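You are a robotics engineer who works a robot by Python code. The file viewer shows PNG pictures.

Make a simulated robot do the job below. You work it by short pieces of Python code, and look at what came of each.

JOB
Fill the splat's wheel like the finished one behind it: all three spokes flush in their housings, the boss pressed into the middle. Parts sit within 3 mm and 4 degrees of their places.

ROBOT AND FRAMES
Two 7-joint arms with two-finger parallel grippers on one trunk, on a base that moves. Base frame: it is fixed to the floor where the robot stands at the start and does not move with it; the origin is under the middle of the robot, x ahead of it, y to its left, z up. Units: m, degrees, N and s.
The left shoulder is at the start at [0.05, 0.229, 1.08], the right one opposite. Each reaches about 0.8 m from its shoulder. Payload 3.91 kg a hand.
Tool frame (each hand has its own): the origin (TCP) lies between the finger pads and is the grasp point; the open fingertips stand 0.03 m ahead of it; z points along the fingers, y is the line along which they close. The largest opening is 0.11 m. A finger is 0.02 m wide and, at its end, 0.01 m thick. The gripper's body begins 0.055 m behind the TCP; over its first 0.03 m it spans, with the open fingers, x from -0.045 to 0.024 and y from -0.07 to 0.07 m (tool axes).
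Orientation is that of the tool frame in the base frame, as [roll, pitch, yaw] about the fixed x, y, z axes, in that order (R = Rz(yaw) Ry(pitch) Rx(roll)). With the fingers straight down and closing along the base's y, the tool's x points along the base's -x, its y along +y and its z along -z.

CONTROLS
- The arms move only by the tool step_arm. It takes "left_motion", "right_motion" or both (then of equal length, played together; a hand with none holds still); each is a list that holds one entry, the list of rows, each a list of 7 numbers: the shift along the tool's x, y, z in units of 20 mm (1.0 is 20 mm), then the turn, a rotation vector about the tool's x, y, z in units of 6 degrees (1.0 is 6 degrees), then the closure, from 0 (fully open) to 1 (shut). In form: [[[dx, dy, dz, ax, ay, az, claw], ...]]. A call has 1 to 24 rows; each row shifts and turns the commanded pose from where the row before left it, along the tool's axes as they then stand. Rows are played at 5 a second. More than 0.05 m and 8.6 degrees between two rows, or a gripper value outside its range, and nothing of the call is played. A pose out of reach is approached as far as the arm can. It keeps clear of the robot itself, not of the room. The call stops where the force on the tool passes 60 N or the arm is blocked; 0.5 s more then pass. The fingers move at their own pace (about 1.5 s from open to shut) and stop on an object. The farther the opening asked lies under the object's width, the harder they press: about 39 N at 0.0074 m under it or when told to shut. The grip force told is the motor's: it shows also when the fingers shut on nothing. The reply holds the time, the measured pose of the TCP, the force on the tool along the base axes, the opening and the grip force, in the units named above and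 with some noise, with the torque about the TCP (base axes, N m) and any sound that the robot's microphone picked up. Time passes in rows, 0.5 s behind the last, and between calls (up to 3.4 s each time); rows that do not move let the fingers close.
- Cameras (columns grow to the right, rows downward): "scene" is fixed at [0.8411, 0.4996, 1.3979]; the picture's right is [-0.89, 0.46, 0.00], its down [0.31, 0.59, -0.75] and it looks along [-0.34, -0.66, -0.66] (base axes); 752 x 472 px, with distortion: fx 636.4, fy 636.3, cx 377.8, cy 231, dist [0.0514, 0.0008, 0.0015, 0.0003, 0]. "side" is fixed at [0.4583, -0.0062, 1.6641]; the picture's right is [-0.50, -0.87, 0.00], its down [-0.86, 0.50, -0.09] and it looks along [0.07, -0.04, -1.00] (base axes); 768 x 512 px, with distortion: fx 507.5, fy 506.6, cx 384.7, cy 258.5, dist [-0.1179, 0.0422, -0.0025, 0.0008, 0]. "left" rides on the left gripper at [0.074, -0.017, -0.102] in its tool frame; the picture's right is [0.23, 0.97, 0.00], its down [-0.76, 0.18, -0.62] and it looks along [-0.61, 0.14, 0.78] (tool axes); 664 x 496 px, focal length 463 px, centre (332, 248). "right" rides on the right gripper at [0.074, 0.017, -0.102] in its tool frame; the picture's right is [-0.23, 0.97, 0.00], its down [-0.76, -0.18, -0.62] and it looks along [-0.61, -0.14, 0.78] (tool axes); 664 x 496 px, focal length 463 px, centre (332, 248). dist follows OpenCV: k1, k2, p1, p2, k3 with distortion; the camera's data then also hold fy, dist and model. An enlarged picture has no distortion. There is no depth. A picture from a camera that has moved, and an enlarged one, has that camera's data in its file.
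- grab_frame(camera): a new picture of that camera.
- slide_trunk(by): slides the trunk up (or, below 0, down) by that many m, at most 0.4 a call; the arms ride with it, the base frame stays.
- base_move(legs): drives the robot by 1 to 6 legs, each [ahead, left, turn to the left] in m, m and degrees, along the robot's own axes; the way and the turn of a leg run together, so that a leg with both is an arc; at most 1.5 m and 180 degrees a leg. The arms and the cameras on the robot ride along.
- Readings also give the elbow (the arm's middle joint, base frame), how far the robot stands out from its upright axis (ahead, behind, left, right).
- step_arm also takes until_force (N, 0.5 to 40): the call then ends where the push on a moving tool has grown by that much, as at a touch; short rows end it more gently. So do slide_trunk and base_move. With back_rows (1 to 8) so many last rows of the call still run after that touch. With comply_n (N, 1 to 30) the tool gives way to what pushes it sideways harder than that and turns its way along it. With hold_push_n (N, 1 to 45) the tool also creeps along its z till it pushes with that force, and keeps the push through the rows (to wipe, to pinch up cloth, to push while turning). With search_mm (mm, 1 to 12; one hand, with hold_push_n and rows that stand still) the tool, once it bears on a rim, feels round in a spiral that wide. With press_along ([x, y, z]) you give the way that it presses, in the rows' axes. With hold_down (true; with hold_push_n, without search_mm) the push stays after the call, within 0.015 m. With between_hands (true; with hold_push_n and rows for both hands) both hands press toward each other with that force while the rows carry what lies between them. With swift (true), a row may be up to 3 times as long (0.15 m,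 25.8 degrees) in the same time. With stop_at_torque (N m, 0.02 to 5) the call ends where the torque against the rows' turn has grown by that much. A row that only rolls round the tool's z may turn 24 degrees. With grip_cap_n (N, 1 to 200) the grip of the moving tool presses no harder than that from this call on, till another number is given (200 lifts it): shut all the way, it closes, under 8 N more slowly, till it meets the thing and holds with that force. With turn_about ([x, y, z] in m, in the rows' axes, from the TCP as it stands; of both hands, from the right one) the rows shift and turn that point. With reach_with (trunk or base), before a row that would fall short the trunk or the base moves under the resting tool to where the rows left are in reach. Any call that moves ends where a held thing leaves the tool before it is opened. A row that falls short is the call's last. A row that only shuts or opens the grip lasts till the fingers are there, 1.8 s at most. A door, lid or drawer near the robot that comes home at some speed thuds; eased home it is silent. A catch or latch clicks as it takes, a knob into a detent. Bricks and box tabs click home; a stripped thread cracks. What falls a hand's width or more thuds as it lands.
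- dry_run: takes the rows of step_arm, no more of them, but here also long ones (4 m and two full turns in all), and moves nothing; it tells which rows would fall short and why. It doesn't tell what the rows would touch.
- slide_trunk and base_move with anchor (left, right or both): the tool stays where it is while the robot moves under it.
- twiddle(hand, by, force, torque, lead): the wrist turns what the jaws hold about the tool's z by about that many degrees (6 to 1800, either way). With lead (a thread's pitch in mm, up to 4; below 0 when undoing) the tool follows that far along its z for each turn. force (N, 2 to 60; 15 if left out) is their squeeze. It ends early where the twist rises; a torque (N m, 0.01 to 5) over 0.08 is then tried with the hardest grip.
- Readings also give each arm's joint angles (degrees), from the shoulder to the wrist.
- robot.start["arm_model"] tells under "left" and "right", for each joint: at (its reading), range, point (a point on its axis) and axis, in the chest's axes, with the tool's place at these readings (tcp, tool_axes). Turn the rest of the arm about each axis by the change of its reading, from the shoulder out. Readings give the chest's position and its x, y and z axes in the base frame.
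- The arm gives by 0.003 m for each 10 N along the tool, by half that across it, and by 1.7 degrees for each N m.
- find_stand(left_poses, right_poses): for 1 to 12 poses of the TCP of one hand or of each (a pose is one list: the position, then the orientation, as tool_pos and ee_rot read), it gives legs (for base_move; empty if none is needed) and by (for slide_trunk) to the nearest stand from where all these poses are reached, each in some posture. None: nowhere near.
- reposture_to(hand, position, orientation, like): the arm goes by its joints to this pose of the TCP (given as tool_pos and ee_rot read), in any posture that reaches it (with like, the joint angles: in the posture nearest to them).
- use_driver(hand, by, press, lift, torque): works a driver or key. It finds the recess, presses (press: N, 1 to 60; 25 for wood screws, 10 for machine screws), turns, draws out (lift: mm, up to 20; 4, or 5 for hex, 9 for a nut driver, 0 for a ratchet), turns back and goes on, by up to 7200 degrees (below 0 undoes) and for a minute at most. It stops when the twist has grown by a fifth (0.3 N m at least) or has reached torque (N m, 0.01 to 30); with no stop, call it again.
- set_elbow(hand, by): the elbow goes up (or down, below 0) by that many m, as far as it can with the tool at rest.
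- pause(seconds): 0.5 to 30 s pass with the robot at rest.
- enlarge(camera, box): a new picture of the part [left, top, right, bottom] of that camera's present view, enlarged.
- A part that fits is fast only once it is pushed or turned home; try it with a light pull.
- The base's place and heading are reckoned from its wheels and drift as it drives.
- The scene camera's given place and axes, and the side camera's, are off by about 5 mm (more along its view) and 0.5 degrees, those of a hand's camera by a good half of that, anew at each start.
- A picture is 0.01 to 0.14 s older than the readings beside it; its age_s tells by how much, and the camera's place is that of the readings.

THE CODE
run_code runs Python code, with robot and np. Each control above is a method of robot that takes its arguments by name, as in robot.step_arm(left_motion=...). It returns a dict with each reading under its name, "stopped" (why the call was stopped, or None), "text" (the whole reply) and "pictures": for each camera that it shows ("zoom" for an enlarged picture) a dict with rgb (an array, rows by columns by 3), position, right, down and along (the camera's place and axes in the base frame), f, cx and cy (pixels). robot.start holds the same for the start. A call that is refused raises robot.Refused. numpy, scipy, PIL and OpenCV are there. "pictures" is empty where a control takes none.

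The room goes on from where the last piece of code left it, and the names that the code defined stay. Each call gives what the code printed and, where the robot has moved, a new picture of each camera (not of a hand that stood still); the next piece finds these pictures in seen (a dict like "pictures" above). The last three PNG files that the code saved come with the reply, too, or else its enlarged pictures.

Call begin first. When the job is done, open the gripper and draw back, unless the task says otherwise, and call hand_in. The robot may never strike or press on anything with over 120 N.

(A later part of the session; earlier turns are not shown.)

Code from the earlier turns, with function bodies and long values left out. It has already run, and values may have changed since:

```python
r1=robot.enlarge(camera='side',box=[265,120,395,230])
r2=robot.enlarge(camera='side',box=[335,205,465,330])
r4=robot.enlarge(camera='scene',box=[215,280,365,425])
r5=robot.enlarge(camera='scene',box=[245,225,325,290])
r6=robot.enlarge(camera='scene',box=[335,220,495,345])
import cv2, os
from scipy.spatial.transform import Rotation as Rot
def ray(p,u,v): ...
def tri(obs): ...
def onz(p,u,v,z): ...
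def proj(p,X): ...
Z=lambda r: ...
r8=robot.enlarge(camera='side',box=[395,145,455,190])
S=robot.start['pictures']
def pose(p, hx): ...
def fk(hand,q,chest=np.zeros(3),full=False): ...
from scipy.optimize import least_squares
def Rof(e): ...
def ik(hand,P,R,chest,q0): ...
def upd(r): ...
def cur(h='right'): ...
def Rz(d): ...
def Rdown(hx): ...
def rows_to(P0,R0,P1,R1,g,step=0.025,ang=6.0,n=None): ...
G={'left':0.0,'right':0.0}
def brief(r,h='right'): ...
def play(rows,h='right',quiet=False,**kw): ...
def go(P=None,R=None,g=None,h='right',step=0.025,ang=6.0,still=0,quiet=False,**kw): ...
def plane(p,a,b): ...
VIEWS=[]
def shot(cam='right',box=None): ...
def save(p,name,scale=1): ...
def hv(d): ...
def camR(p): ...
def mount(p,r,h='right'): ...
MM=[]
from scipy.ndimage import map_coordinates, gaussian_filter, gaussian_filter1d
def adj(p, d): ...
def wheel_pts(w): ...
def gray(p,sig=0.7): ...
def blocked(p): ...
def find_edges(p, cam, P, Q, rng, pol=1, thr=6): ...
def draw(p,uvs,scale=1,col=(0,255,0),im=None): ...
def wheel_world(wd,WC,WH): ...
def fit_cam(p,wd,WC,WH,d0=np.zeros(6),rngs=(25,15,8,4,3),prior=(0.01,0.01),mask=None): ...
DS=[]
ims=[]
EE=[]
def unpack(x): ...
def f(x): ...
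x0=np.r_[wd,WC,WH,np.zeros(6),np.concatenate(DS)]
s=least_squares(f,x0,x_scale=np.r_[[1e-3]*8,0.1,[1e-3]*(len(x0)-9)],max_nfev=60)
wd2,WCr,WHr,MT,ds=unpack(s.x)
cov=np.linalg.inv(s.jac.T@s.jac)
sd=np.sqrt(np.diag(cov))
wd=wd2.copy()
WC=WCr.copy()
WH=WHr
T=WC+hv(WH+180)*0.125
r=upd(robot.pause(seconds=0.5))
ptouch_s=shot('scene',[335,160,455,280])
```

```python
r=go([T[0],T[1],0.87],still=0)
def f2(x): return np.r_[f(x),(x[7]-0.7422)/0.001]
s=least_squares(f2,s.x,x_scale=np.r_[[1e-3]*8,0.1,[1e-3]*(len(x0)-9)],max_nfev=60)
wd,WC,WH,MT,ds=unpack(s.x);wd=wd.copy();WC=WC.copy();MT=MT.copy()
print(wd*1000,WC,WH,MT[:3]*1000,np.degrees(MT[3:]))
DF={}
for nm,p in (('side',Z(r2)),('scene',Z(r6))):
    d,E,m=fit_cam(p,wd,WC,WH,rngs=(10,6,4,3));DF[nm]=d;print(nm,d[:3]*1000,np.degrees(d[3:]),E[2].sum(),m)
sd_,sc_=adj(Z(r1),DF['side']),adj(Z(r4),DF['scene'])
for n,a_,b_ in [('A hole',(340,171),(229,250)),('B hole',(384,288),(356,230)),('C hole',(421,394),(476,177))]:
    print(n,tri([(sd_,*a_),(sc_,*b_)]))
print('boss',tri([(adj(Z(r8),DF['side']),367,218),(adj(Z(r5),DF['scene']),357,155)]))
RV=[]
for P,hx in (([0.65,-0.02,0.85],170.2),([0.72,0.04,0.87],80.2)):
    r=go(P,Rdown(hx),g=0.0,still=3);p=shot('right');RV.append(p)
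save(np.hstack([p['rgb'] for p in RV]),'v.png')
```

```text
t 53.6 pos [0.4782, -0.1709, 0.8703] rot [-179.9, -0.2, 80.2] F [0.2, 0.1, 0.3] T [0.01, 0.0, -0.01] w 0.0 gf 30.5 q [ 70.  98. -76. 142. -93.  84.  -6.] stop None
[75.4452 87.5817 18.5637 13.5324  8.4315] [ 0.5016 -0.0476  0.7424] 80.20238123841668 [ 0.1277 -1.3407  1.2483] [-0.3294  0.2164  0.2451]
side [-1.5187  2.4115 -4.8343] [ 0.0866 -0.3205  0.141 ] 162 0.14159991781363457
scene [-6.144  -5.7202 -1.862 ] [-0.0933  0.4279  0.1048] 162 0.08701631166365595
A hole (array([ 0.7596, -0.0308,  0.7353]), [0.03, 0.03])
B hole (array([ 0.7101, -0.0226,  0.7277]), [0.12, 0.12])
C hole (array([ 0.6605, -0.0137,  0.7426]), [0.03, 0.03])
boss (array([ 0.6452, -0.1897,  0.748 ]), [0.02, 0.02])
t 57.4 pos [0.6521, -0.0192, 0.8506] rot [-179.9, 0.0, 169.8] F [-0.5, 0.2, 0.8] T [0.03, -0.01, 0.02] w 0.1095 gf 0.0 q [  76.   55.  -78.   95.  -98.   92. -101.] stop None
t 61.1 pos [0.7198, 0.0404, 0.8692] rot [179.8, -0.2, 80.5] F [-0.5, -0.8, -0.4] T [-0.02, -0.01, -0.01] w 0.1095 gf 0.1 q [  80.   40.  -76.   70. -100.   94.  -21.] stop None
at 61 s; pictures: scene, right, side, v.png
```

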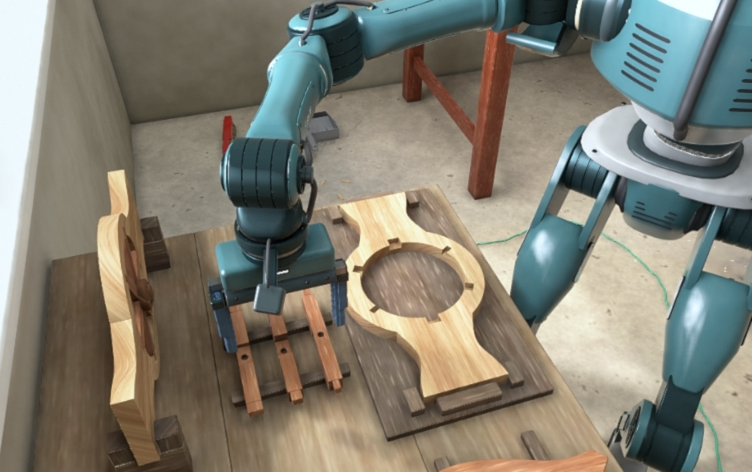

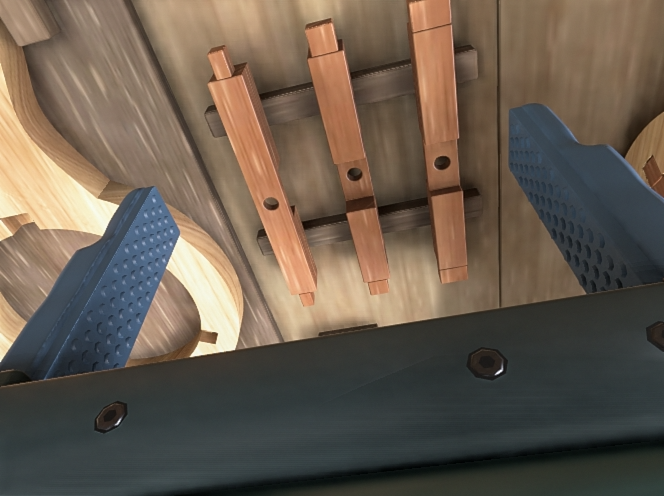

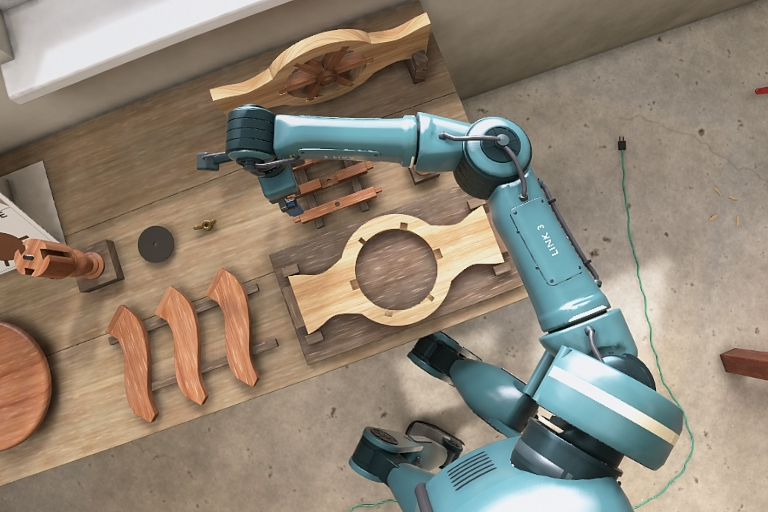

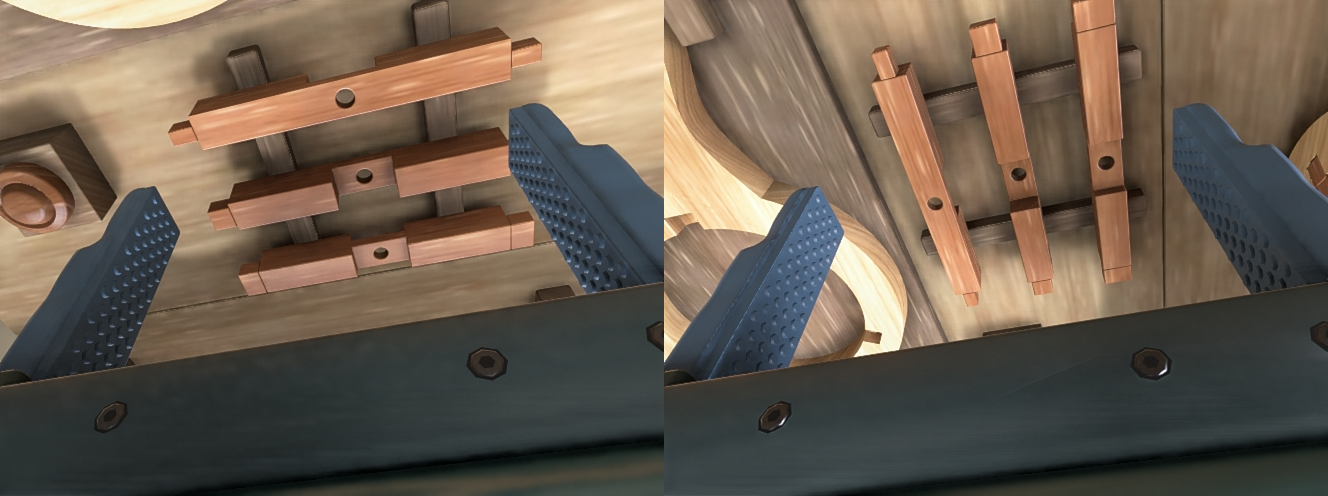

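```python
def ortho(cam,C,h,xr,yr,res=0.0001):
    xs=np.arange(xr[0],xr[1],res);ys=np.arange(yr[1],yr[0],-res)
    X,Y=np.meshgrid(xs,ys);P=np.array(C)+X.reshape(-1,1)*hv(h)+Y.reshape(-1,1)*hv(h+90)
    uv=proj(cam,P).astype(np.float32).reshape(*X.shape,2)
    return cv2.remap(np.asarray(cam['rgb']),uv[...,0],uv[...,1],cv2.INTER_CUBIC)
SP={'A':np.array([0.7596,-0.0308,0.7426]),'B':np.array([0.7101,-0.0226,0.7426]),'C':np.array([0.6605,-0.0137,0.7426])}
rows=[]
for k in 'ABC':
    for cam in (sd_,sc_):
        im=ortho(cam,SP[k],80.2,(-0.095,0.095),(-0.014,0.014),0.000125).copy()
        rows.append(im)
save(np.vstack(rows),'v.png')
```

```text
at 61 s; pictures: v.png
```

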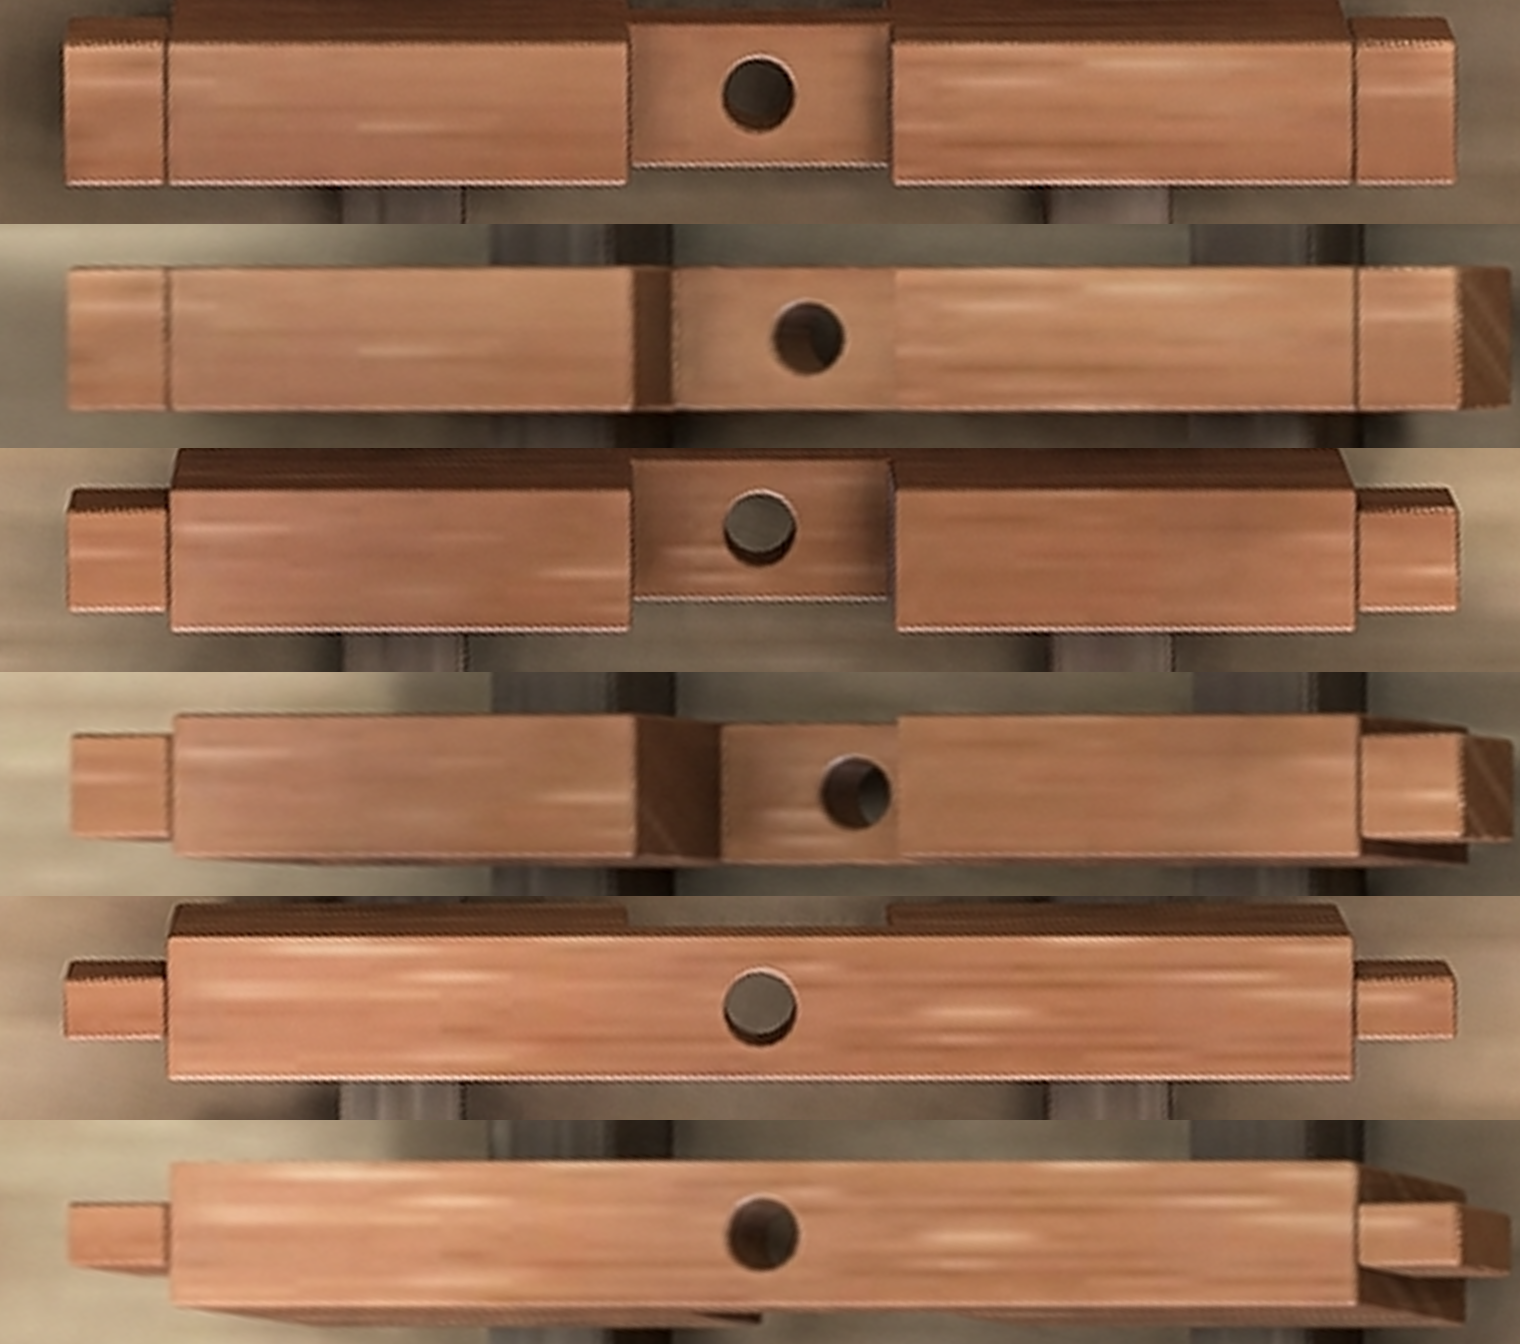

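```python
SP={'A':np.array([0.7596,-0.0308,0.7426])+hv(80.2)*0.0002,'B':np.array([0.7101,-0.0226,0.7426])+hv(80.2)*0.0005,'C':np.array([0.6605,-0.0137,0.7426])+hv(80.2)*0.0002}
def gw(w): return float(1-w/0.11)
OFF=0.038
def rel(d=(0,0,0),rv=(0,0,0),g=None,n=None,still=0,step=0.01,h='right',quiet=False,**kw):
    # relative move in base axes (m, deg), exact on the commanded pose
    P0,R0=cur(h);g=G[h] if g is None else g
    R1=Rot.from_rotvec(np.radians(np.array(rv,float))).as_matrix()@R0
    return play(rows_to(P0,R0,P0+np.array(d,float),R1,g,step,4.0,n)+[[0,0,0,0,0,0,g]]*still,h,quiet,**kw)
Tg=SP['B']+hv(80.2)*OFF
r=go([Tg[0],Tg[1],0.785],Rdown(80.2),g=gw(0.036),still=4)
p=shot('right');cam=adj(p,MT)
def spoke_outline(tw,n=8):
    pts=[]
    for sg in (1,-1):
        for sy in (1,-1):
            for x in np.linspace(0.0165,0.074,n): pts.append([sg*x,sy*0.009,0])
            for x in (0.075,0.081,0.087): pts.append([sg*x,sy*tw/2,0])
    return np.array(pts)
TW={'A':0.018,'B':0.013,'C':0.008}
uv=np.vstack([proj(cam,spoke_outline(TW[k])@Rz(80.2).T+SP[k]) for k in 'ABC'])
save(draw(p,uv,2),'v.png')
```

```text
t 62.8 pos [0.7164, 0.0136, 0.7843] rot [179.9, 0.1, 79.9] F [0.3, -0.4, 0.1] T [0.01, 0.03, 0.01] w 0.036 gf 0.1 q [  72.   42.  -78.   71. -103.   85.  -23.] stop None
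at 63 s; pictures: scene, right, side, v.png
```

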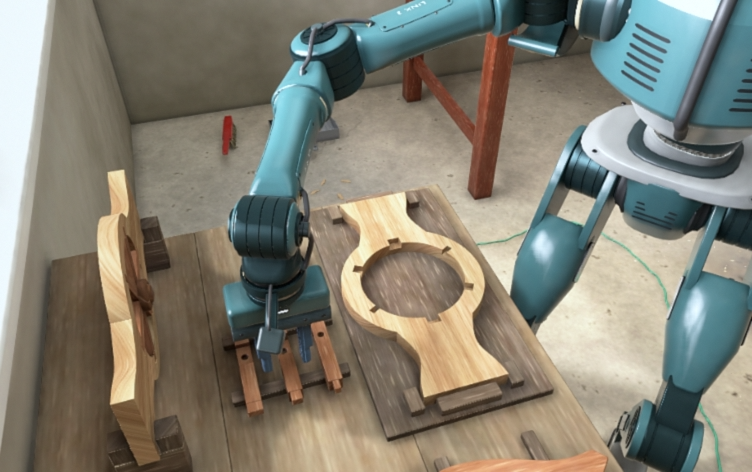

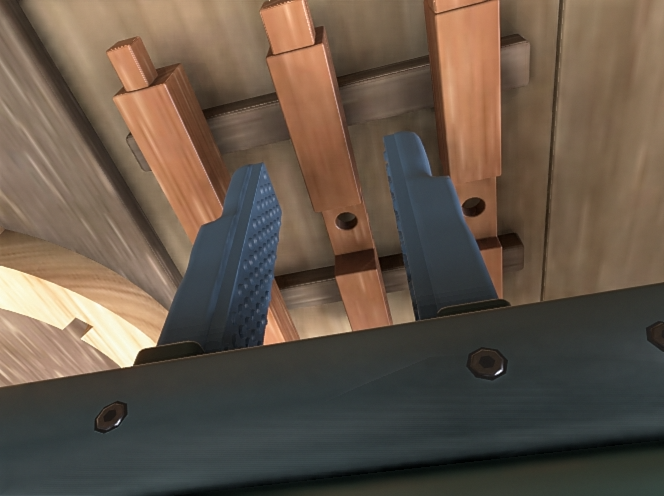

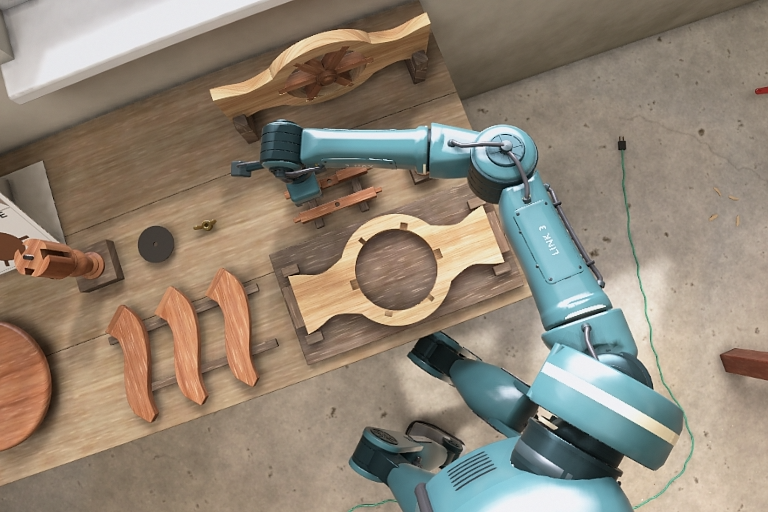

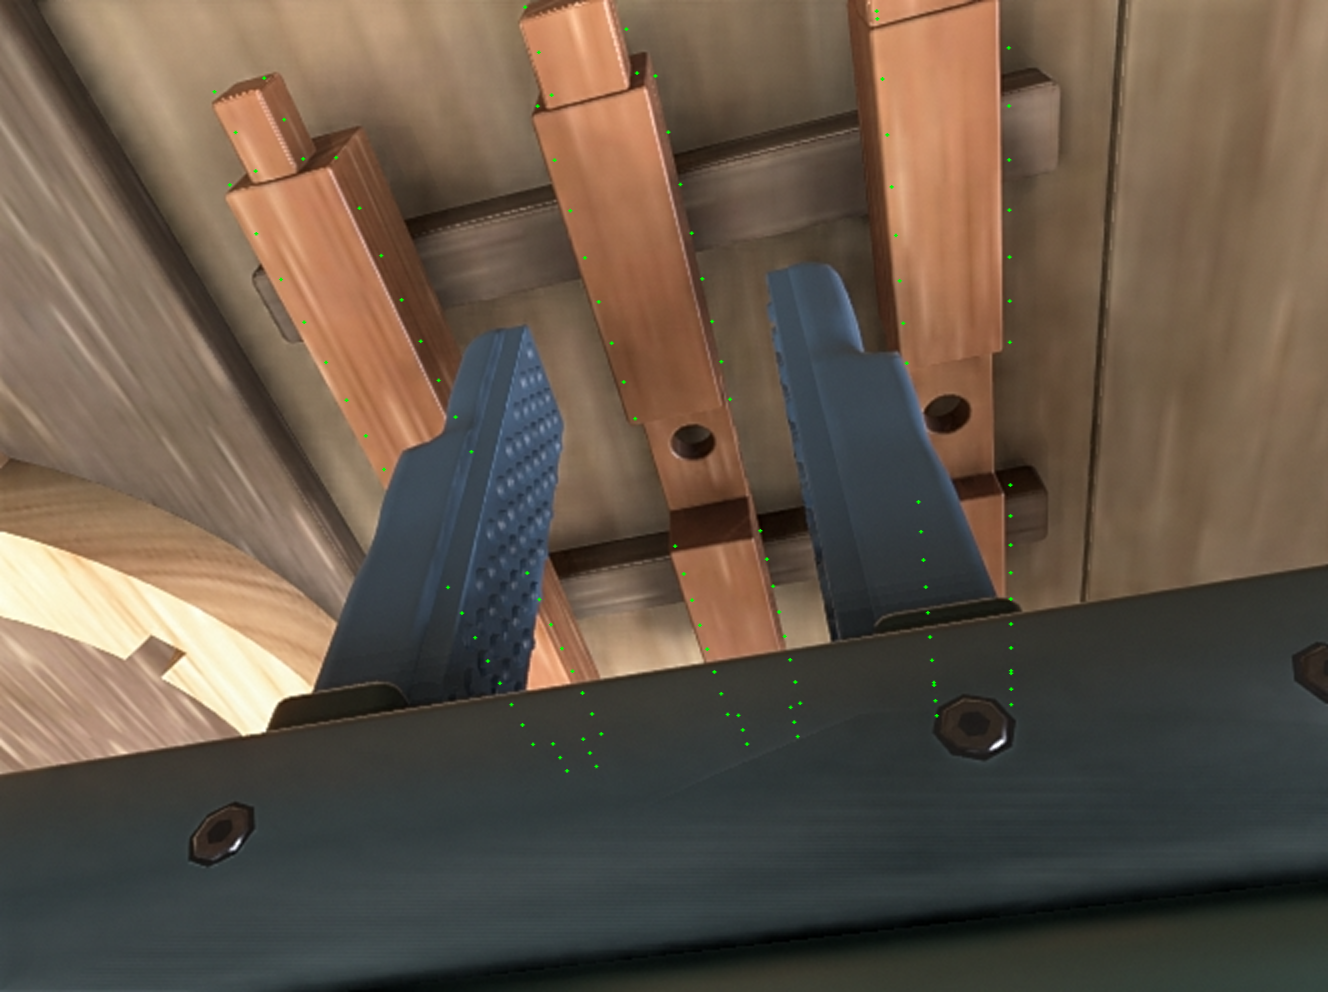

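```python
MP=np.array([0.074,0.017,-0.102]);MR=Rot.from_matrix(np.array([m[1] for m in MM])).mean().as_matrix()
print(np.mean([m[0] for m in MM],0),Rot.from_matrix(MR).as_euler('xyz',degrees=True))
MPc=MP+MR@MT[:3];MRc=MR@Rot.from_rotvec(MT[3:]).as_matrix()
def tool_of(cam):
    R=camR(cam)@MRc.T;return np.array(cam['position'])-R@MPc,R
def toolcam(p):
    q=dict(p);q['position']=MPc;q['right'],q['down'],q['along']=MRc.T;return q
def spoke_pts(tw,n=10,both=True):
    P=[];Q=[]
    for sg in ((1,-1) if both else (1,)):
        for sy in (1,-1):
            for x in np.linspace(0.020,0.071,n): P.append([sg*x,sy*0.0089,0]);Q.append([0,sy,0])
            for x in np.linspace(0.077,0.085,4): P.append([sg*x,sy*(tw/2-0.0001),0]);Q.append([0,sy,0])
        for y in np.linspace(-0.3,0.3,5)*tw: P.append([sg*0.087,y,0]);Q.append([sg,0,0])
    return np.array(P),np.array(Q,float)
# corners picked in the picture: shoulder corners of the three spokes
obs=[('C',[0.074,0.009,0],(227,197)),('C',[0.074,-0.009,0],(329,166)),('B',[0.074,0.009,0],(533,115)),('B',[0.074,-0.009,0],(648,84)),('A',[0.074,0.009,0],(870,28)),('B',[0.0165,0.009,0],(630,423)),('B',[0.0165,-0.009,0],(724,403)),('A',[0.0165,-0.009,0],(1002,350)),('B',[-0.0165,0.009,0],(671,549)),('B',[-0.0165,-0.009,0],(754,535))]
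X=np.array([SP[k]+Rz(80.2)@np.array(l) for k,l,_ in obs]);U=np.array([u for *_,u in obs])/2-0.25
s_=least_squares(lambda d:np.r_[(proj(adj(p,MT+d),X)-U).ravel(),d[:3]/0.002,d[3:]/0.002],np.zeros(6),x_scale=1e-3)
print(s_.x*1000,s_.fun[:20].round(1))
Pt,Rt=tool_of(adj(p,MT+s_.x));print(Pt,Rot.from_matrix(Rt).as_euler('xyz',degrees=True))
want=Tg+[0,0,0.014];print(want-Pt)
r=rel(want-Pt,rv=np.degrees(Rot.from_matrix(Rdown(80.2)@Rt.T).as_rotvec()),step=0.004,until_force=6)
pB0=shot('right');save(pB0,'a.png')
```

```text
[ 0.074   0.018  -0.1025] [-38.5804  -0.0219 103.1402]
[ 0.9016 -1.0845 -0.874  -0.3399 -0.0088  0.8529] [-0.6 -1.9  1.3  0.  -0.7  0.1  0.3  0.6 -0.6  0.3  0.   0.5  0.1  0.9  0.2 -0.9 -0.3  0.7  0.6 -0. ]
[0.7183 0.0139 0.7859] [179.9133   0.1922  79.9276]
[-0.0016  0.0015 -0.0293]
t 64.8 pos [0.7136, 0.0145, 0.756] rot [-179.9, 0.2, 80.5] F [0.5, 0.9, 0.6] T [0.03, -0.04, -0.03] w 0.036 gf 0.1 q [  69.   41.  -79.   69. -104.   82.  -23.] stop None
at 65 s; pictures: scene, right, side, a.png
```

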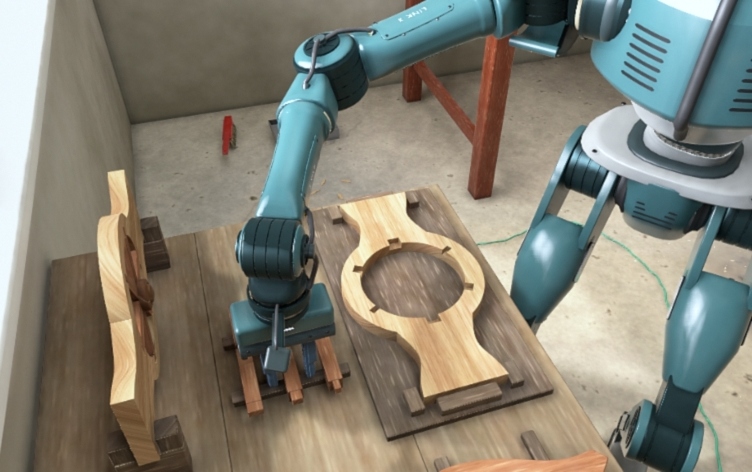

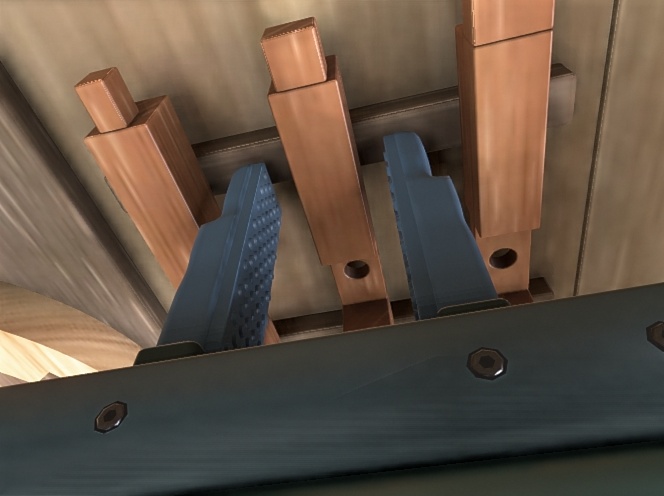

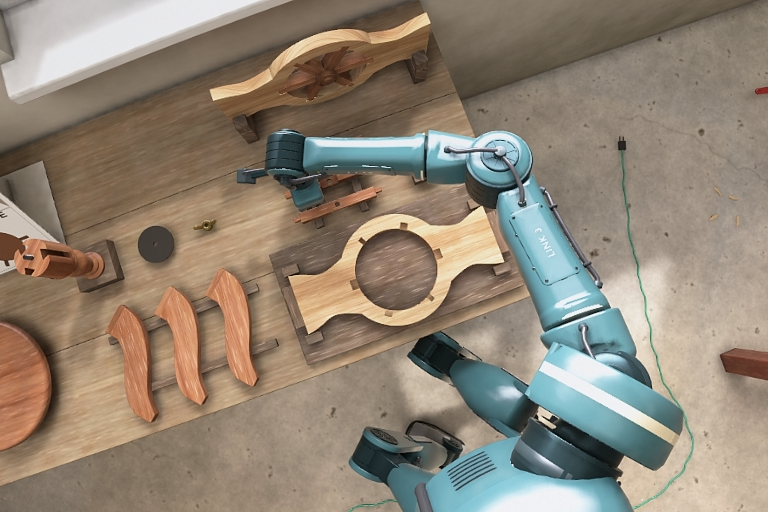

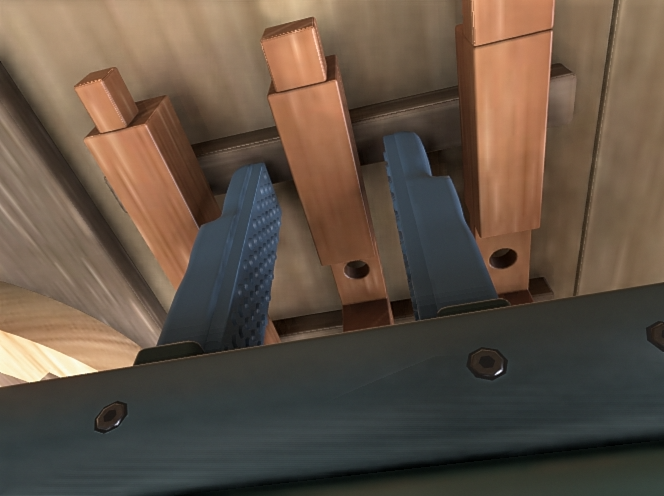

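```python
r=play([[0,0,0,0,0,0,gw(0.022)]])
r=play([[0,0,0,0,0,0,1.0]]*3)
pB1=shot('right')
r=rel([0,0,0.012],step=0.003)
r=rel([0,0,0.04],step=0.01,still=2)
pB2=shot('right');pB2z=shot('right',[220,0,400,135]);pB2s=shot('scene',[215,270,365,425])
save(np.hstack([pB1['rgb'],pB2z['rgb']]),'a.png');save(pB2s,'b.png')
```

```text
t 65.4 pos [0.7137, 0.0145, 0.7559] rot [-179.9, 0.2, 80.5] F [0.1, 0.3, -0.3] T [0.0, 0.0, 0.01] w 0.0218 gf 0.2 q [  69.   41.  -79.   69. -104.   82.  -23.] stop None
t 66.4 pos [0.7137, 0.0145, 0.756] rot [-179.9, 0.2, 80.5] F [0.6, 1.0, 0.5] T [0.01, -0.03, 0.0] w 0.0167 gf 38.9 q [  69.   41.  -79.   69. -104.   82.  -23.] stop None
t 67.6 pos [0.714, 0.0162, 0.7683] rot [-179.9, 0.2, 80.4] F [0.6, 0.0, -0.8] T [0.0, 0.01, 0.04] w 0.0167 gf 39.2 q [  70.   42.  -78.   70. -103.   84.  -23.] stop None
t 68.9 pos [0.7145, 0.0168, 0.8086] rot [-179.8, 0.2, 80.5] F [0.1, 0.4, -1.0] T [0.02, 0.01, 0.05] w 0.0167 gf 39.2 q [  74.   43.  -77.   73. -102.   88.  -22.] stop None
at 69 s; pictures: scene, right, side, a.png, b.png
```

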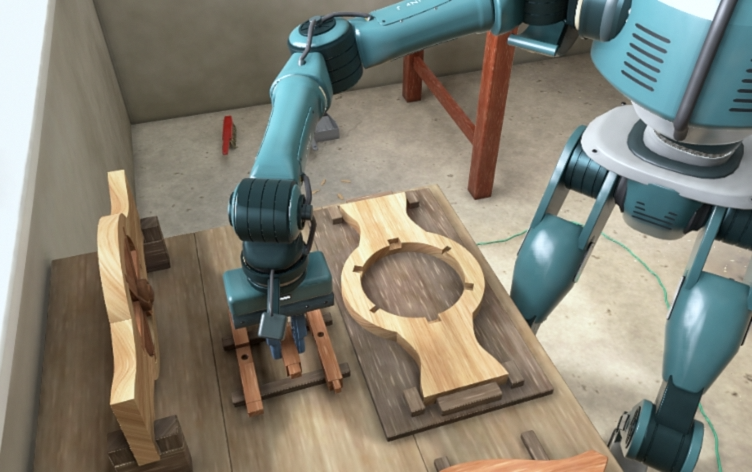

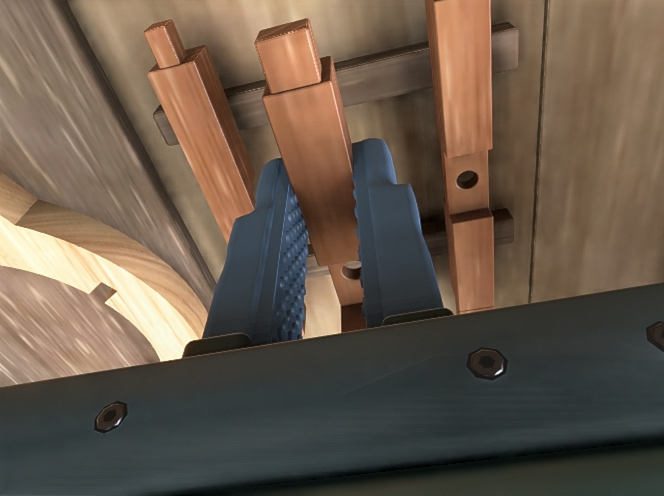

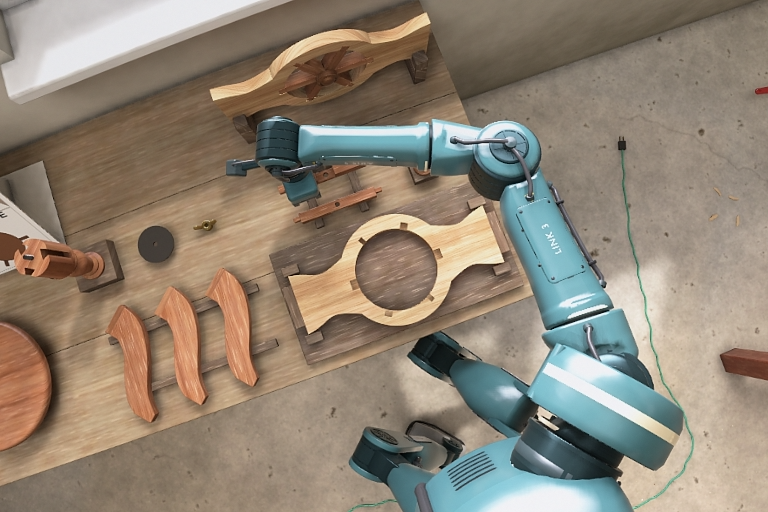

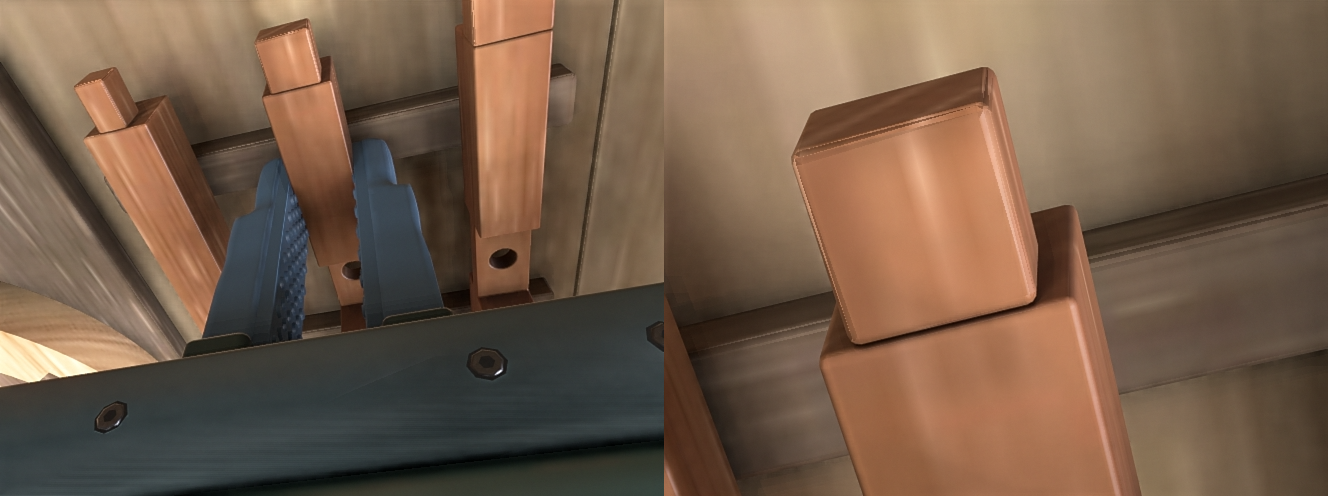

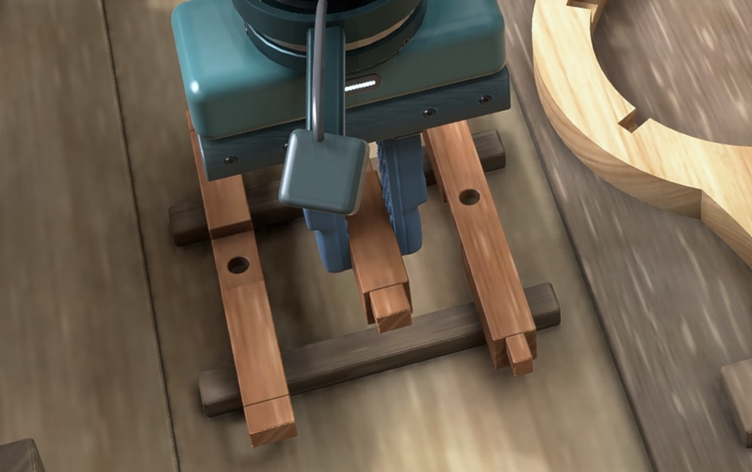

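```python
HB=WH+60
Tg=WC+hv(HB)*OFF
r=go([Tg[0],Tg[1],0.815],Rdown(HB),step=0.02,ang=5)
r=go([Tg[0],Tg[1],0.787],Rdown(HB),step=0.007,still=2)
def zbox(cam,X,half,W=752,H=472):
    u,v=proj(cam,X)[0];hw=half;hh=half*H/W
    l=min(max(u-hw,0),W-2*hw);t=min(max(v-hh,0),H-2*hh)
    return [l,t,l+2*hw,t+2*hh]
SC=adj(S['scene'],DF['scene']);SD=adj(S['side'],DF['side'])
h1=shot('right');s1=shot('scene',zbox(SC,WC+[0,0,0.01],80));t1=shot('side',zbox(SD,WC,75,768,512))
save(s1,'a.png');save(t1,'b.png')
```

```text
t 71.9 pos [0.4722, -0.0249, 0.8129] rot [-180.0, 0.0, 140.0] F [-0.4, 0.1, -0.7] T [0.0, 0.02, -0.03] w 0.0167 gf 38.9 q [  67.   61.  -82.  132. -106.   88.  -40.] stop None
t 73.2 pos [0.4723, -0.0221, 0.7868] rot [179.5, -0.2, 140.5] F [-1.0, -0.5, -0.1] T [0.06, 0.0, -0.03] w 0.0167 gf 38.8 q [  64.   60.  -84.  130. -110.   85.  -40.] stop None
at 73 s; pictures: scene, right, side, a.png, b.png
```

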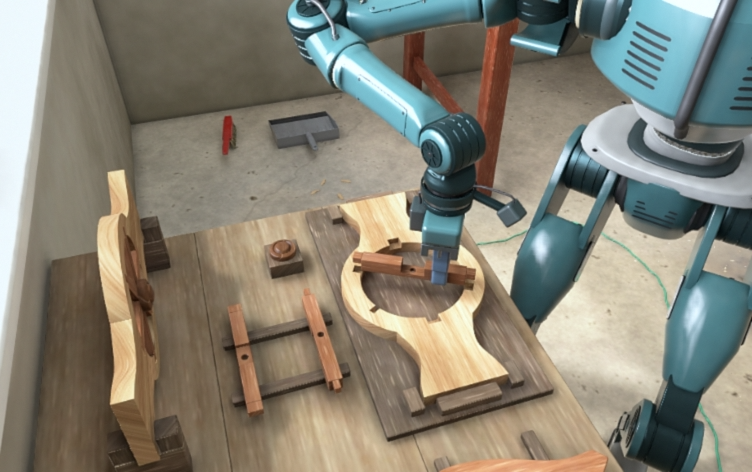

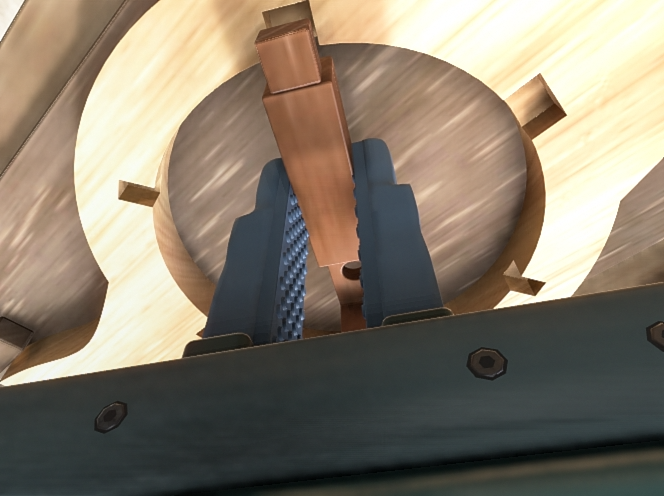

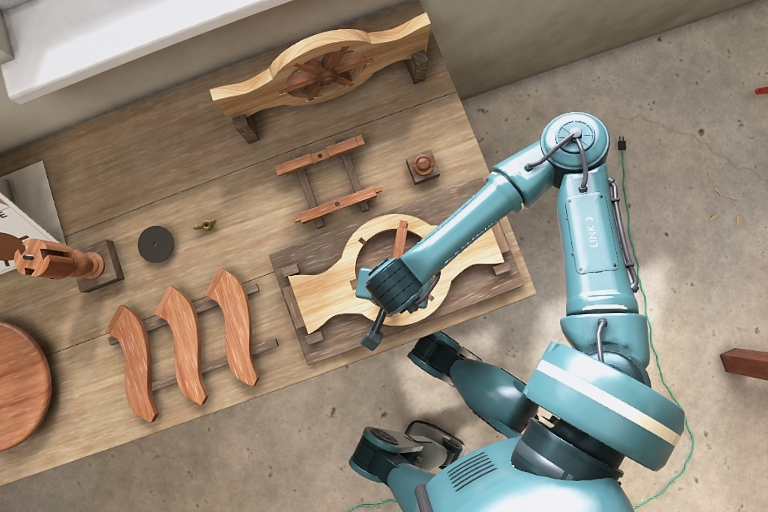

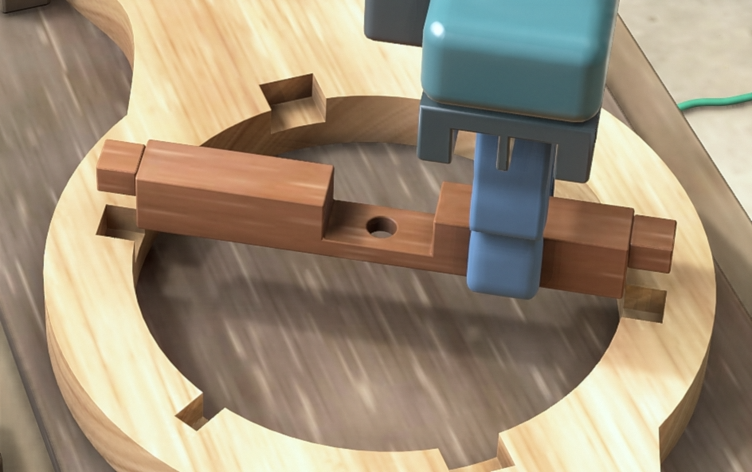

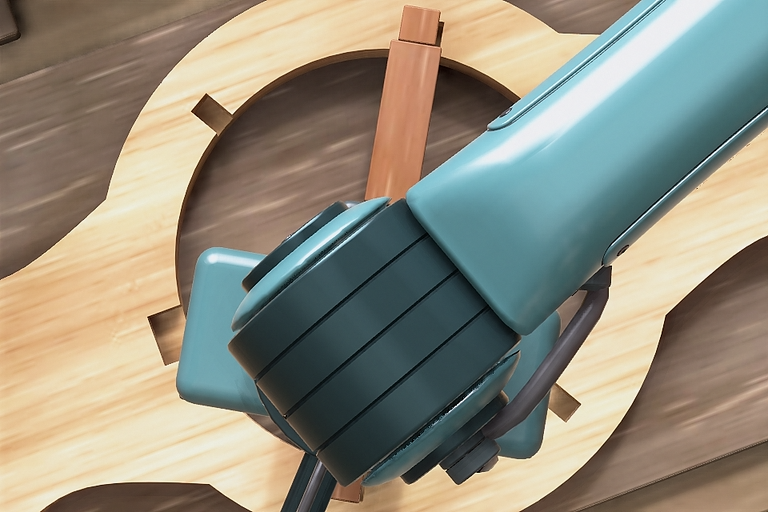

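```python
DIM=dict(L=0.087,Lb=0.074,W=0.018,H=0.022,Ht=0.010,rho=0.0006,dt=0.0)
def boxes(k,D):
    tw=TW[k]+D['dt'];B=[]
    if k=='C':
        B.append(([-D['Lb'],-D['W']/2,-D['H']/3],[D['Lb'],D['W']/2,0],'mid'))
    elif k=='B': B.append(([-0.0165,-D['W']/2,-D['H']],[0.0165,D['W']/2,-D['H']*2/3],'mid'))
    else: B.append(([-0.0165,-D['W']/2,-D['H']*2/3],[0.0165,D['W']/2,-D['H']/3],'mid'))
    for sg in (1,-1):
        a,b=sorted([sg*0.0165,sg*D['Lb']]);B.append(([a,-D['W']/2,-D['H']],[b,D['W']/2,0],'body'))
        a,b=sorted([sg*D['Lb'],sg*D['L']]);B.append(([a,-tw/2,-D['Ht']],[b,tw/2,0],'ten'))
    return [(np.array(a),np.array(b),n) for a,b,n in B]
def hits(o,d,B,shr=0.0004):
    for a,b,_ in B:
        t1=(a+shr-o)/d;t2=(b-shr-o)/d
        if np.minimum(t1,t2).max()<np.maximum(t1,t2).min(): return True
    return False
def sil_ids(k,cam,P,R,D):
    o=R.T@(np.array(cam['position'])-P);B=boxes(k,D);ids=[]
    for bi,(a,b,nm) in enumerate(B):
        if nm=='mid': continue
        for ax in range(3):
            i,j=[x for x in range(3) if x!=ax];ln=b[ax]-a[ax];n=max(3,int(ln/0.003))
            for si in (0,1):
                for sj in (0,1):
                    for t in np.linspace(0.0017/ln,1-0.0017/ln,n):
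                        X=a.copy();X[ax]+=t*ln;X[i]=(a,b)[si][i];X[j]=(a,b)[sj][j]
                        fi=(o[i]-X[i])*(2*si-1)>0;fj=(o[j]-X[j])*(2*sj-1)>0
                        if fi==fj: continue
                        if hits(o,X-o+1e-12,[q for m_,q in enumerate(B) if m_!=bi],-0.0006): continue
                        ids.append((bi,ax,i,j,si,sj,t))
    return ids
def sil_pts(k,ids,cam,P,R,D):
    o=R.T@(np.array(cam['position'])-P);B=boxes(k,D);I=np.array(ids);n=len(I);ar=np.arange(n)
    bi,ax,i,j,si,sj=I[:,:6].astype(int).T;t=I[:,6]
    A=np.array([b[0] for b in B])[bi];Bb=np.array([b[1] for b in B])[bi]
    X=A.copy();X[ar,ax]+=t*(Bb-A)[ar,ax]
    X[ar,i]=np.where(si,Bb[ar,i],A[ar,i]);X[ar,j]=np.where(sj,Bb[ar,j],A[ar,j])
    out=np.zeros((n,3));out[ar,i]=2*si-1;out[ar,j]=2*sj-1;T=np.zeros((n,3));T[ar,ax]=1
    N=np.cross(T,X-o);N/=np.linalg.norm(N,axis=1)[:,None];N*=np.sign((N*out).sum(1))[:,None]
    X=X+D['rho']*(N-out)
    return X@R.T+P,T@R.T,N@R.T
def find_sil(p,cam,X,T,N,rng,thr=5):
    uv=proj(cam,X);t=proj(cam,X+T*1e-4)-uv;t/=np.linalg.norm(t,axis=1)[:,None]
    n=np.stack([t[:,1],-t[:,0]],1);n*=np.sign(((proj(cam,X+N*1e-4)-uv)*n).sum(1))[:,None]
    if 'c' not in p:
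        im=gaussian_filter(np.asarray(p['rgb'],np.float32),(0.6,0.6,0));p['c']=im
    im=p['c'];H,W=im.shape[:2];s=np.arange(-rng,rng+.01,0.25);pr=0
    for o in (-1.5,0,1.5):
        xy=uv[:,None,:]+n[:,None,:]*s[None,:,None]+t[:,None,:]*o
        pr=pr+np.stack([map_coordinates(im[...,c],[xy[...,1],xy[...,0]],order=1,mode='nearest') for c in range(3)],-1)/3
    dd=gaussian_filter1d(pr,2,axis=1,order=1,mode='nearest')*4
    d=np.sqrt((dd**2).mean(2)+4*(dd[...,0]-dd[...,1])**2)
    i=np.clip((d*np.exp(-0.5*(s/(rng*0.8))**2)).argmax(1),1,len(s)-2);k=np.arange(len(X))
    for _ in range(4): i=np.clip(i+(d[k,i+1]>d[k,i])*1-(d[k,i-1]>d[k,i])*1,1,len(s)-2)
    a,b,c=d[k,i-1],d[k,i],d[k,i+1];off=s[i]+0.25*np.clip((a-c)/(2*(a-2*b+c)-1e-9),-1,1)
    e=uv+n*off[:,None]
    ok=(b>thr)&(i>1)&(i<len(s)-2)&(e[:,0]>3)&(e[:,0]<W-4)&(e[:,1]>3)&(e[:,1]<H-4)
    ii=lambda q:(np.clip(q[:,1].astype(int),0,H-1),np.clip(q[:,0].astype(int),0,W-1))
    ok&=~blocked(p)[ii(e)]
    cin=im[ii(e-n*3)];ok&=(cin[:,0]>cin[:,1]*1.2)&(cin[:,0]>50)
    return e,n,ok
def fit_spoke(k,views,P,R,D=None,rngs=(14,8,5,3,3),free=(),verbose=True):
    D=dict(DIM if D is None else D)
    for rng in rngs:
        E=[]
        for p,cam in views:
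            ids=sil_ids(k,cam,P,R,D);e,n,ok=find_sil(p,cam,*sil_pts(k,ids,cam,P,R,D),rng)
            E.append(([q for q,o in zip(ids,ok) if o],e[ok],n[ok]))
        fr=free if rng<=5 else ()
        def un(x):
            D2=dict(D)
            for i,nm in enumerate(fr): D2[nm]=D[nm]+x[6+i]
            return P+x[:3],Rot.from_rotvec(x[3:6]).as_matrix()@R,D2
        def f(x):
            P2,R2,D2=un(x)
            return np.concatenate([((proj(cam,sil_pts(k,ids,cam,P2,R2,D2)[0])-e)*n).sum(1) for (p,cam),(ids,e,n) in zip(views,E) if len(ids)]+[x[:3]/0.005,x[3:6]/0.01,x[6:]/0.002])
        s=least_squares(f,np.zeros(6+len(fr)),loss='cauchy',f_scale=max(0.5,rng/5),x_scale=1e-3);P,R,D=un(s.x)
    if verbose: print('n',[len(e[0]) for e in E],'med',np.median(np.abs(s.fun)).round(2),{n:round(D[n]*1000,2) for n in free})
    return P,R,D,E
def wheel_mask(cam,k,P,R,wdw=None):
    Pw,_=wheel_world(wd,WC,WH);o=R.T@(np.array(cam['position'])-P);B=boxes(k,DIM)
    return np.array([not hits(o,R.T@(X-P)-o+1e-12,B,-0.002) for X in Pw])
def report(P,R,H):
    Rh=Rz(H);e=Rot.from_matrix(Rh.T@R).as_euler('xyz',degrees=True)
    print('centre (along, across, up) mm',(Rh.T@(P-WC)*1000).round(2),'roll,pitch,yaw',e.round(2))
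    for sg in (1,-1): print('  end',sg,'top',((Rh.T@(P+R@np.array([sg*0.087,0,0])-WC)-[sg*0.087,0,0])*1000).round(2))
def show(views,k,P,R,E,D=None,name='v.png'):
    ims=[]
    for (p,cam),(ids,e,n) in zip(views,E):
        im=draw(p,e,1,(255,0,0))
        if len(ids): im=draw(p,proj(cam,sil_pts(k,ids,cam,P,R,D or DIM)[0]),1,im=im)
        o=np.zeros((512,768,3),np.uint8);o[:im.shape[0],:im.shape[1]]=im;ims.append(o)
    if len(ims)%2: ims.append(ims[0]*0)
    save(np.vstack([np.hstack(ims[i:i+2]) for i in range(0,len(ims),2)]),name)
Pt,Rt=tool_of(adj(h1,MT));Ps=Pt+Rt@np.array([-OFF,0,0.014]);Rs=Rt@np.diag([1,-1,-1.])
d,E,m=fit_cam(h1,wd,WC,WH,d0=MT,rngs=(10,6,4,3),prior=(0.002,0.003),mask=wheel_mask(adj(h1,MT),'B',Ps,Rs));print((d-MT)*1000,E[2].sum(),m)
ch=adj(h1,d);Pt,Rt=tool_of(ch);Ps=Pt+Rt@np.array([-OFF,0,0.014]);Rs=Rt@np.diag([1,-1,-1.])
report(Ps,Rs,HB)
views=[(h1,ch),(s1,adj(s1,DF['scene'])),(t1,adj(t1,DF['side']))]
Ps,Rs,D,E=fit_spoke('B',views,Ps,Rs,free=('L','Lb','W','H','Ht','dt'));report(Ps,Rs,HB);show(views,'B',Ps,Rs,E,D)
```

```text
[-0.2682  0.797   1.4312  0.8407  0.1971 -1.927 ] 105 0.07041251622801029
centre (along, across, up) mm [ 0.32 -1.71 29.95] roll,pitch,yaw [-0.33 -0.33  0.17]
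  end 1 top [ 0.32 -1.45 30.45]
  end -1 top [ 0.33 -1.97 29.46]
n [36, 104, 54] med 0.09 {'L': np.float64(87.0), 'Lb': np.float64(74.15), 'W': np.float64(17.86), 'H': np.float64(21.46), 'Ht': np.float64(10.49), 'dt': np.float64(-0.14)}
centre (along, across, up) mm [ 0.54 -1.54 31.69] roll,pitch,yaw [-0.5  -0.42  0.24]
  end 1 top [ 0.53 -1.17 32.32]
  end -1 top [ 0.54 -1.9  31.05]
at 73 s; pictures: v.png
```

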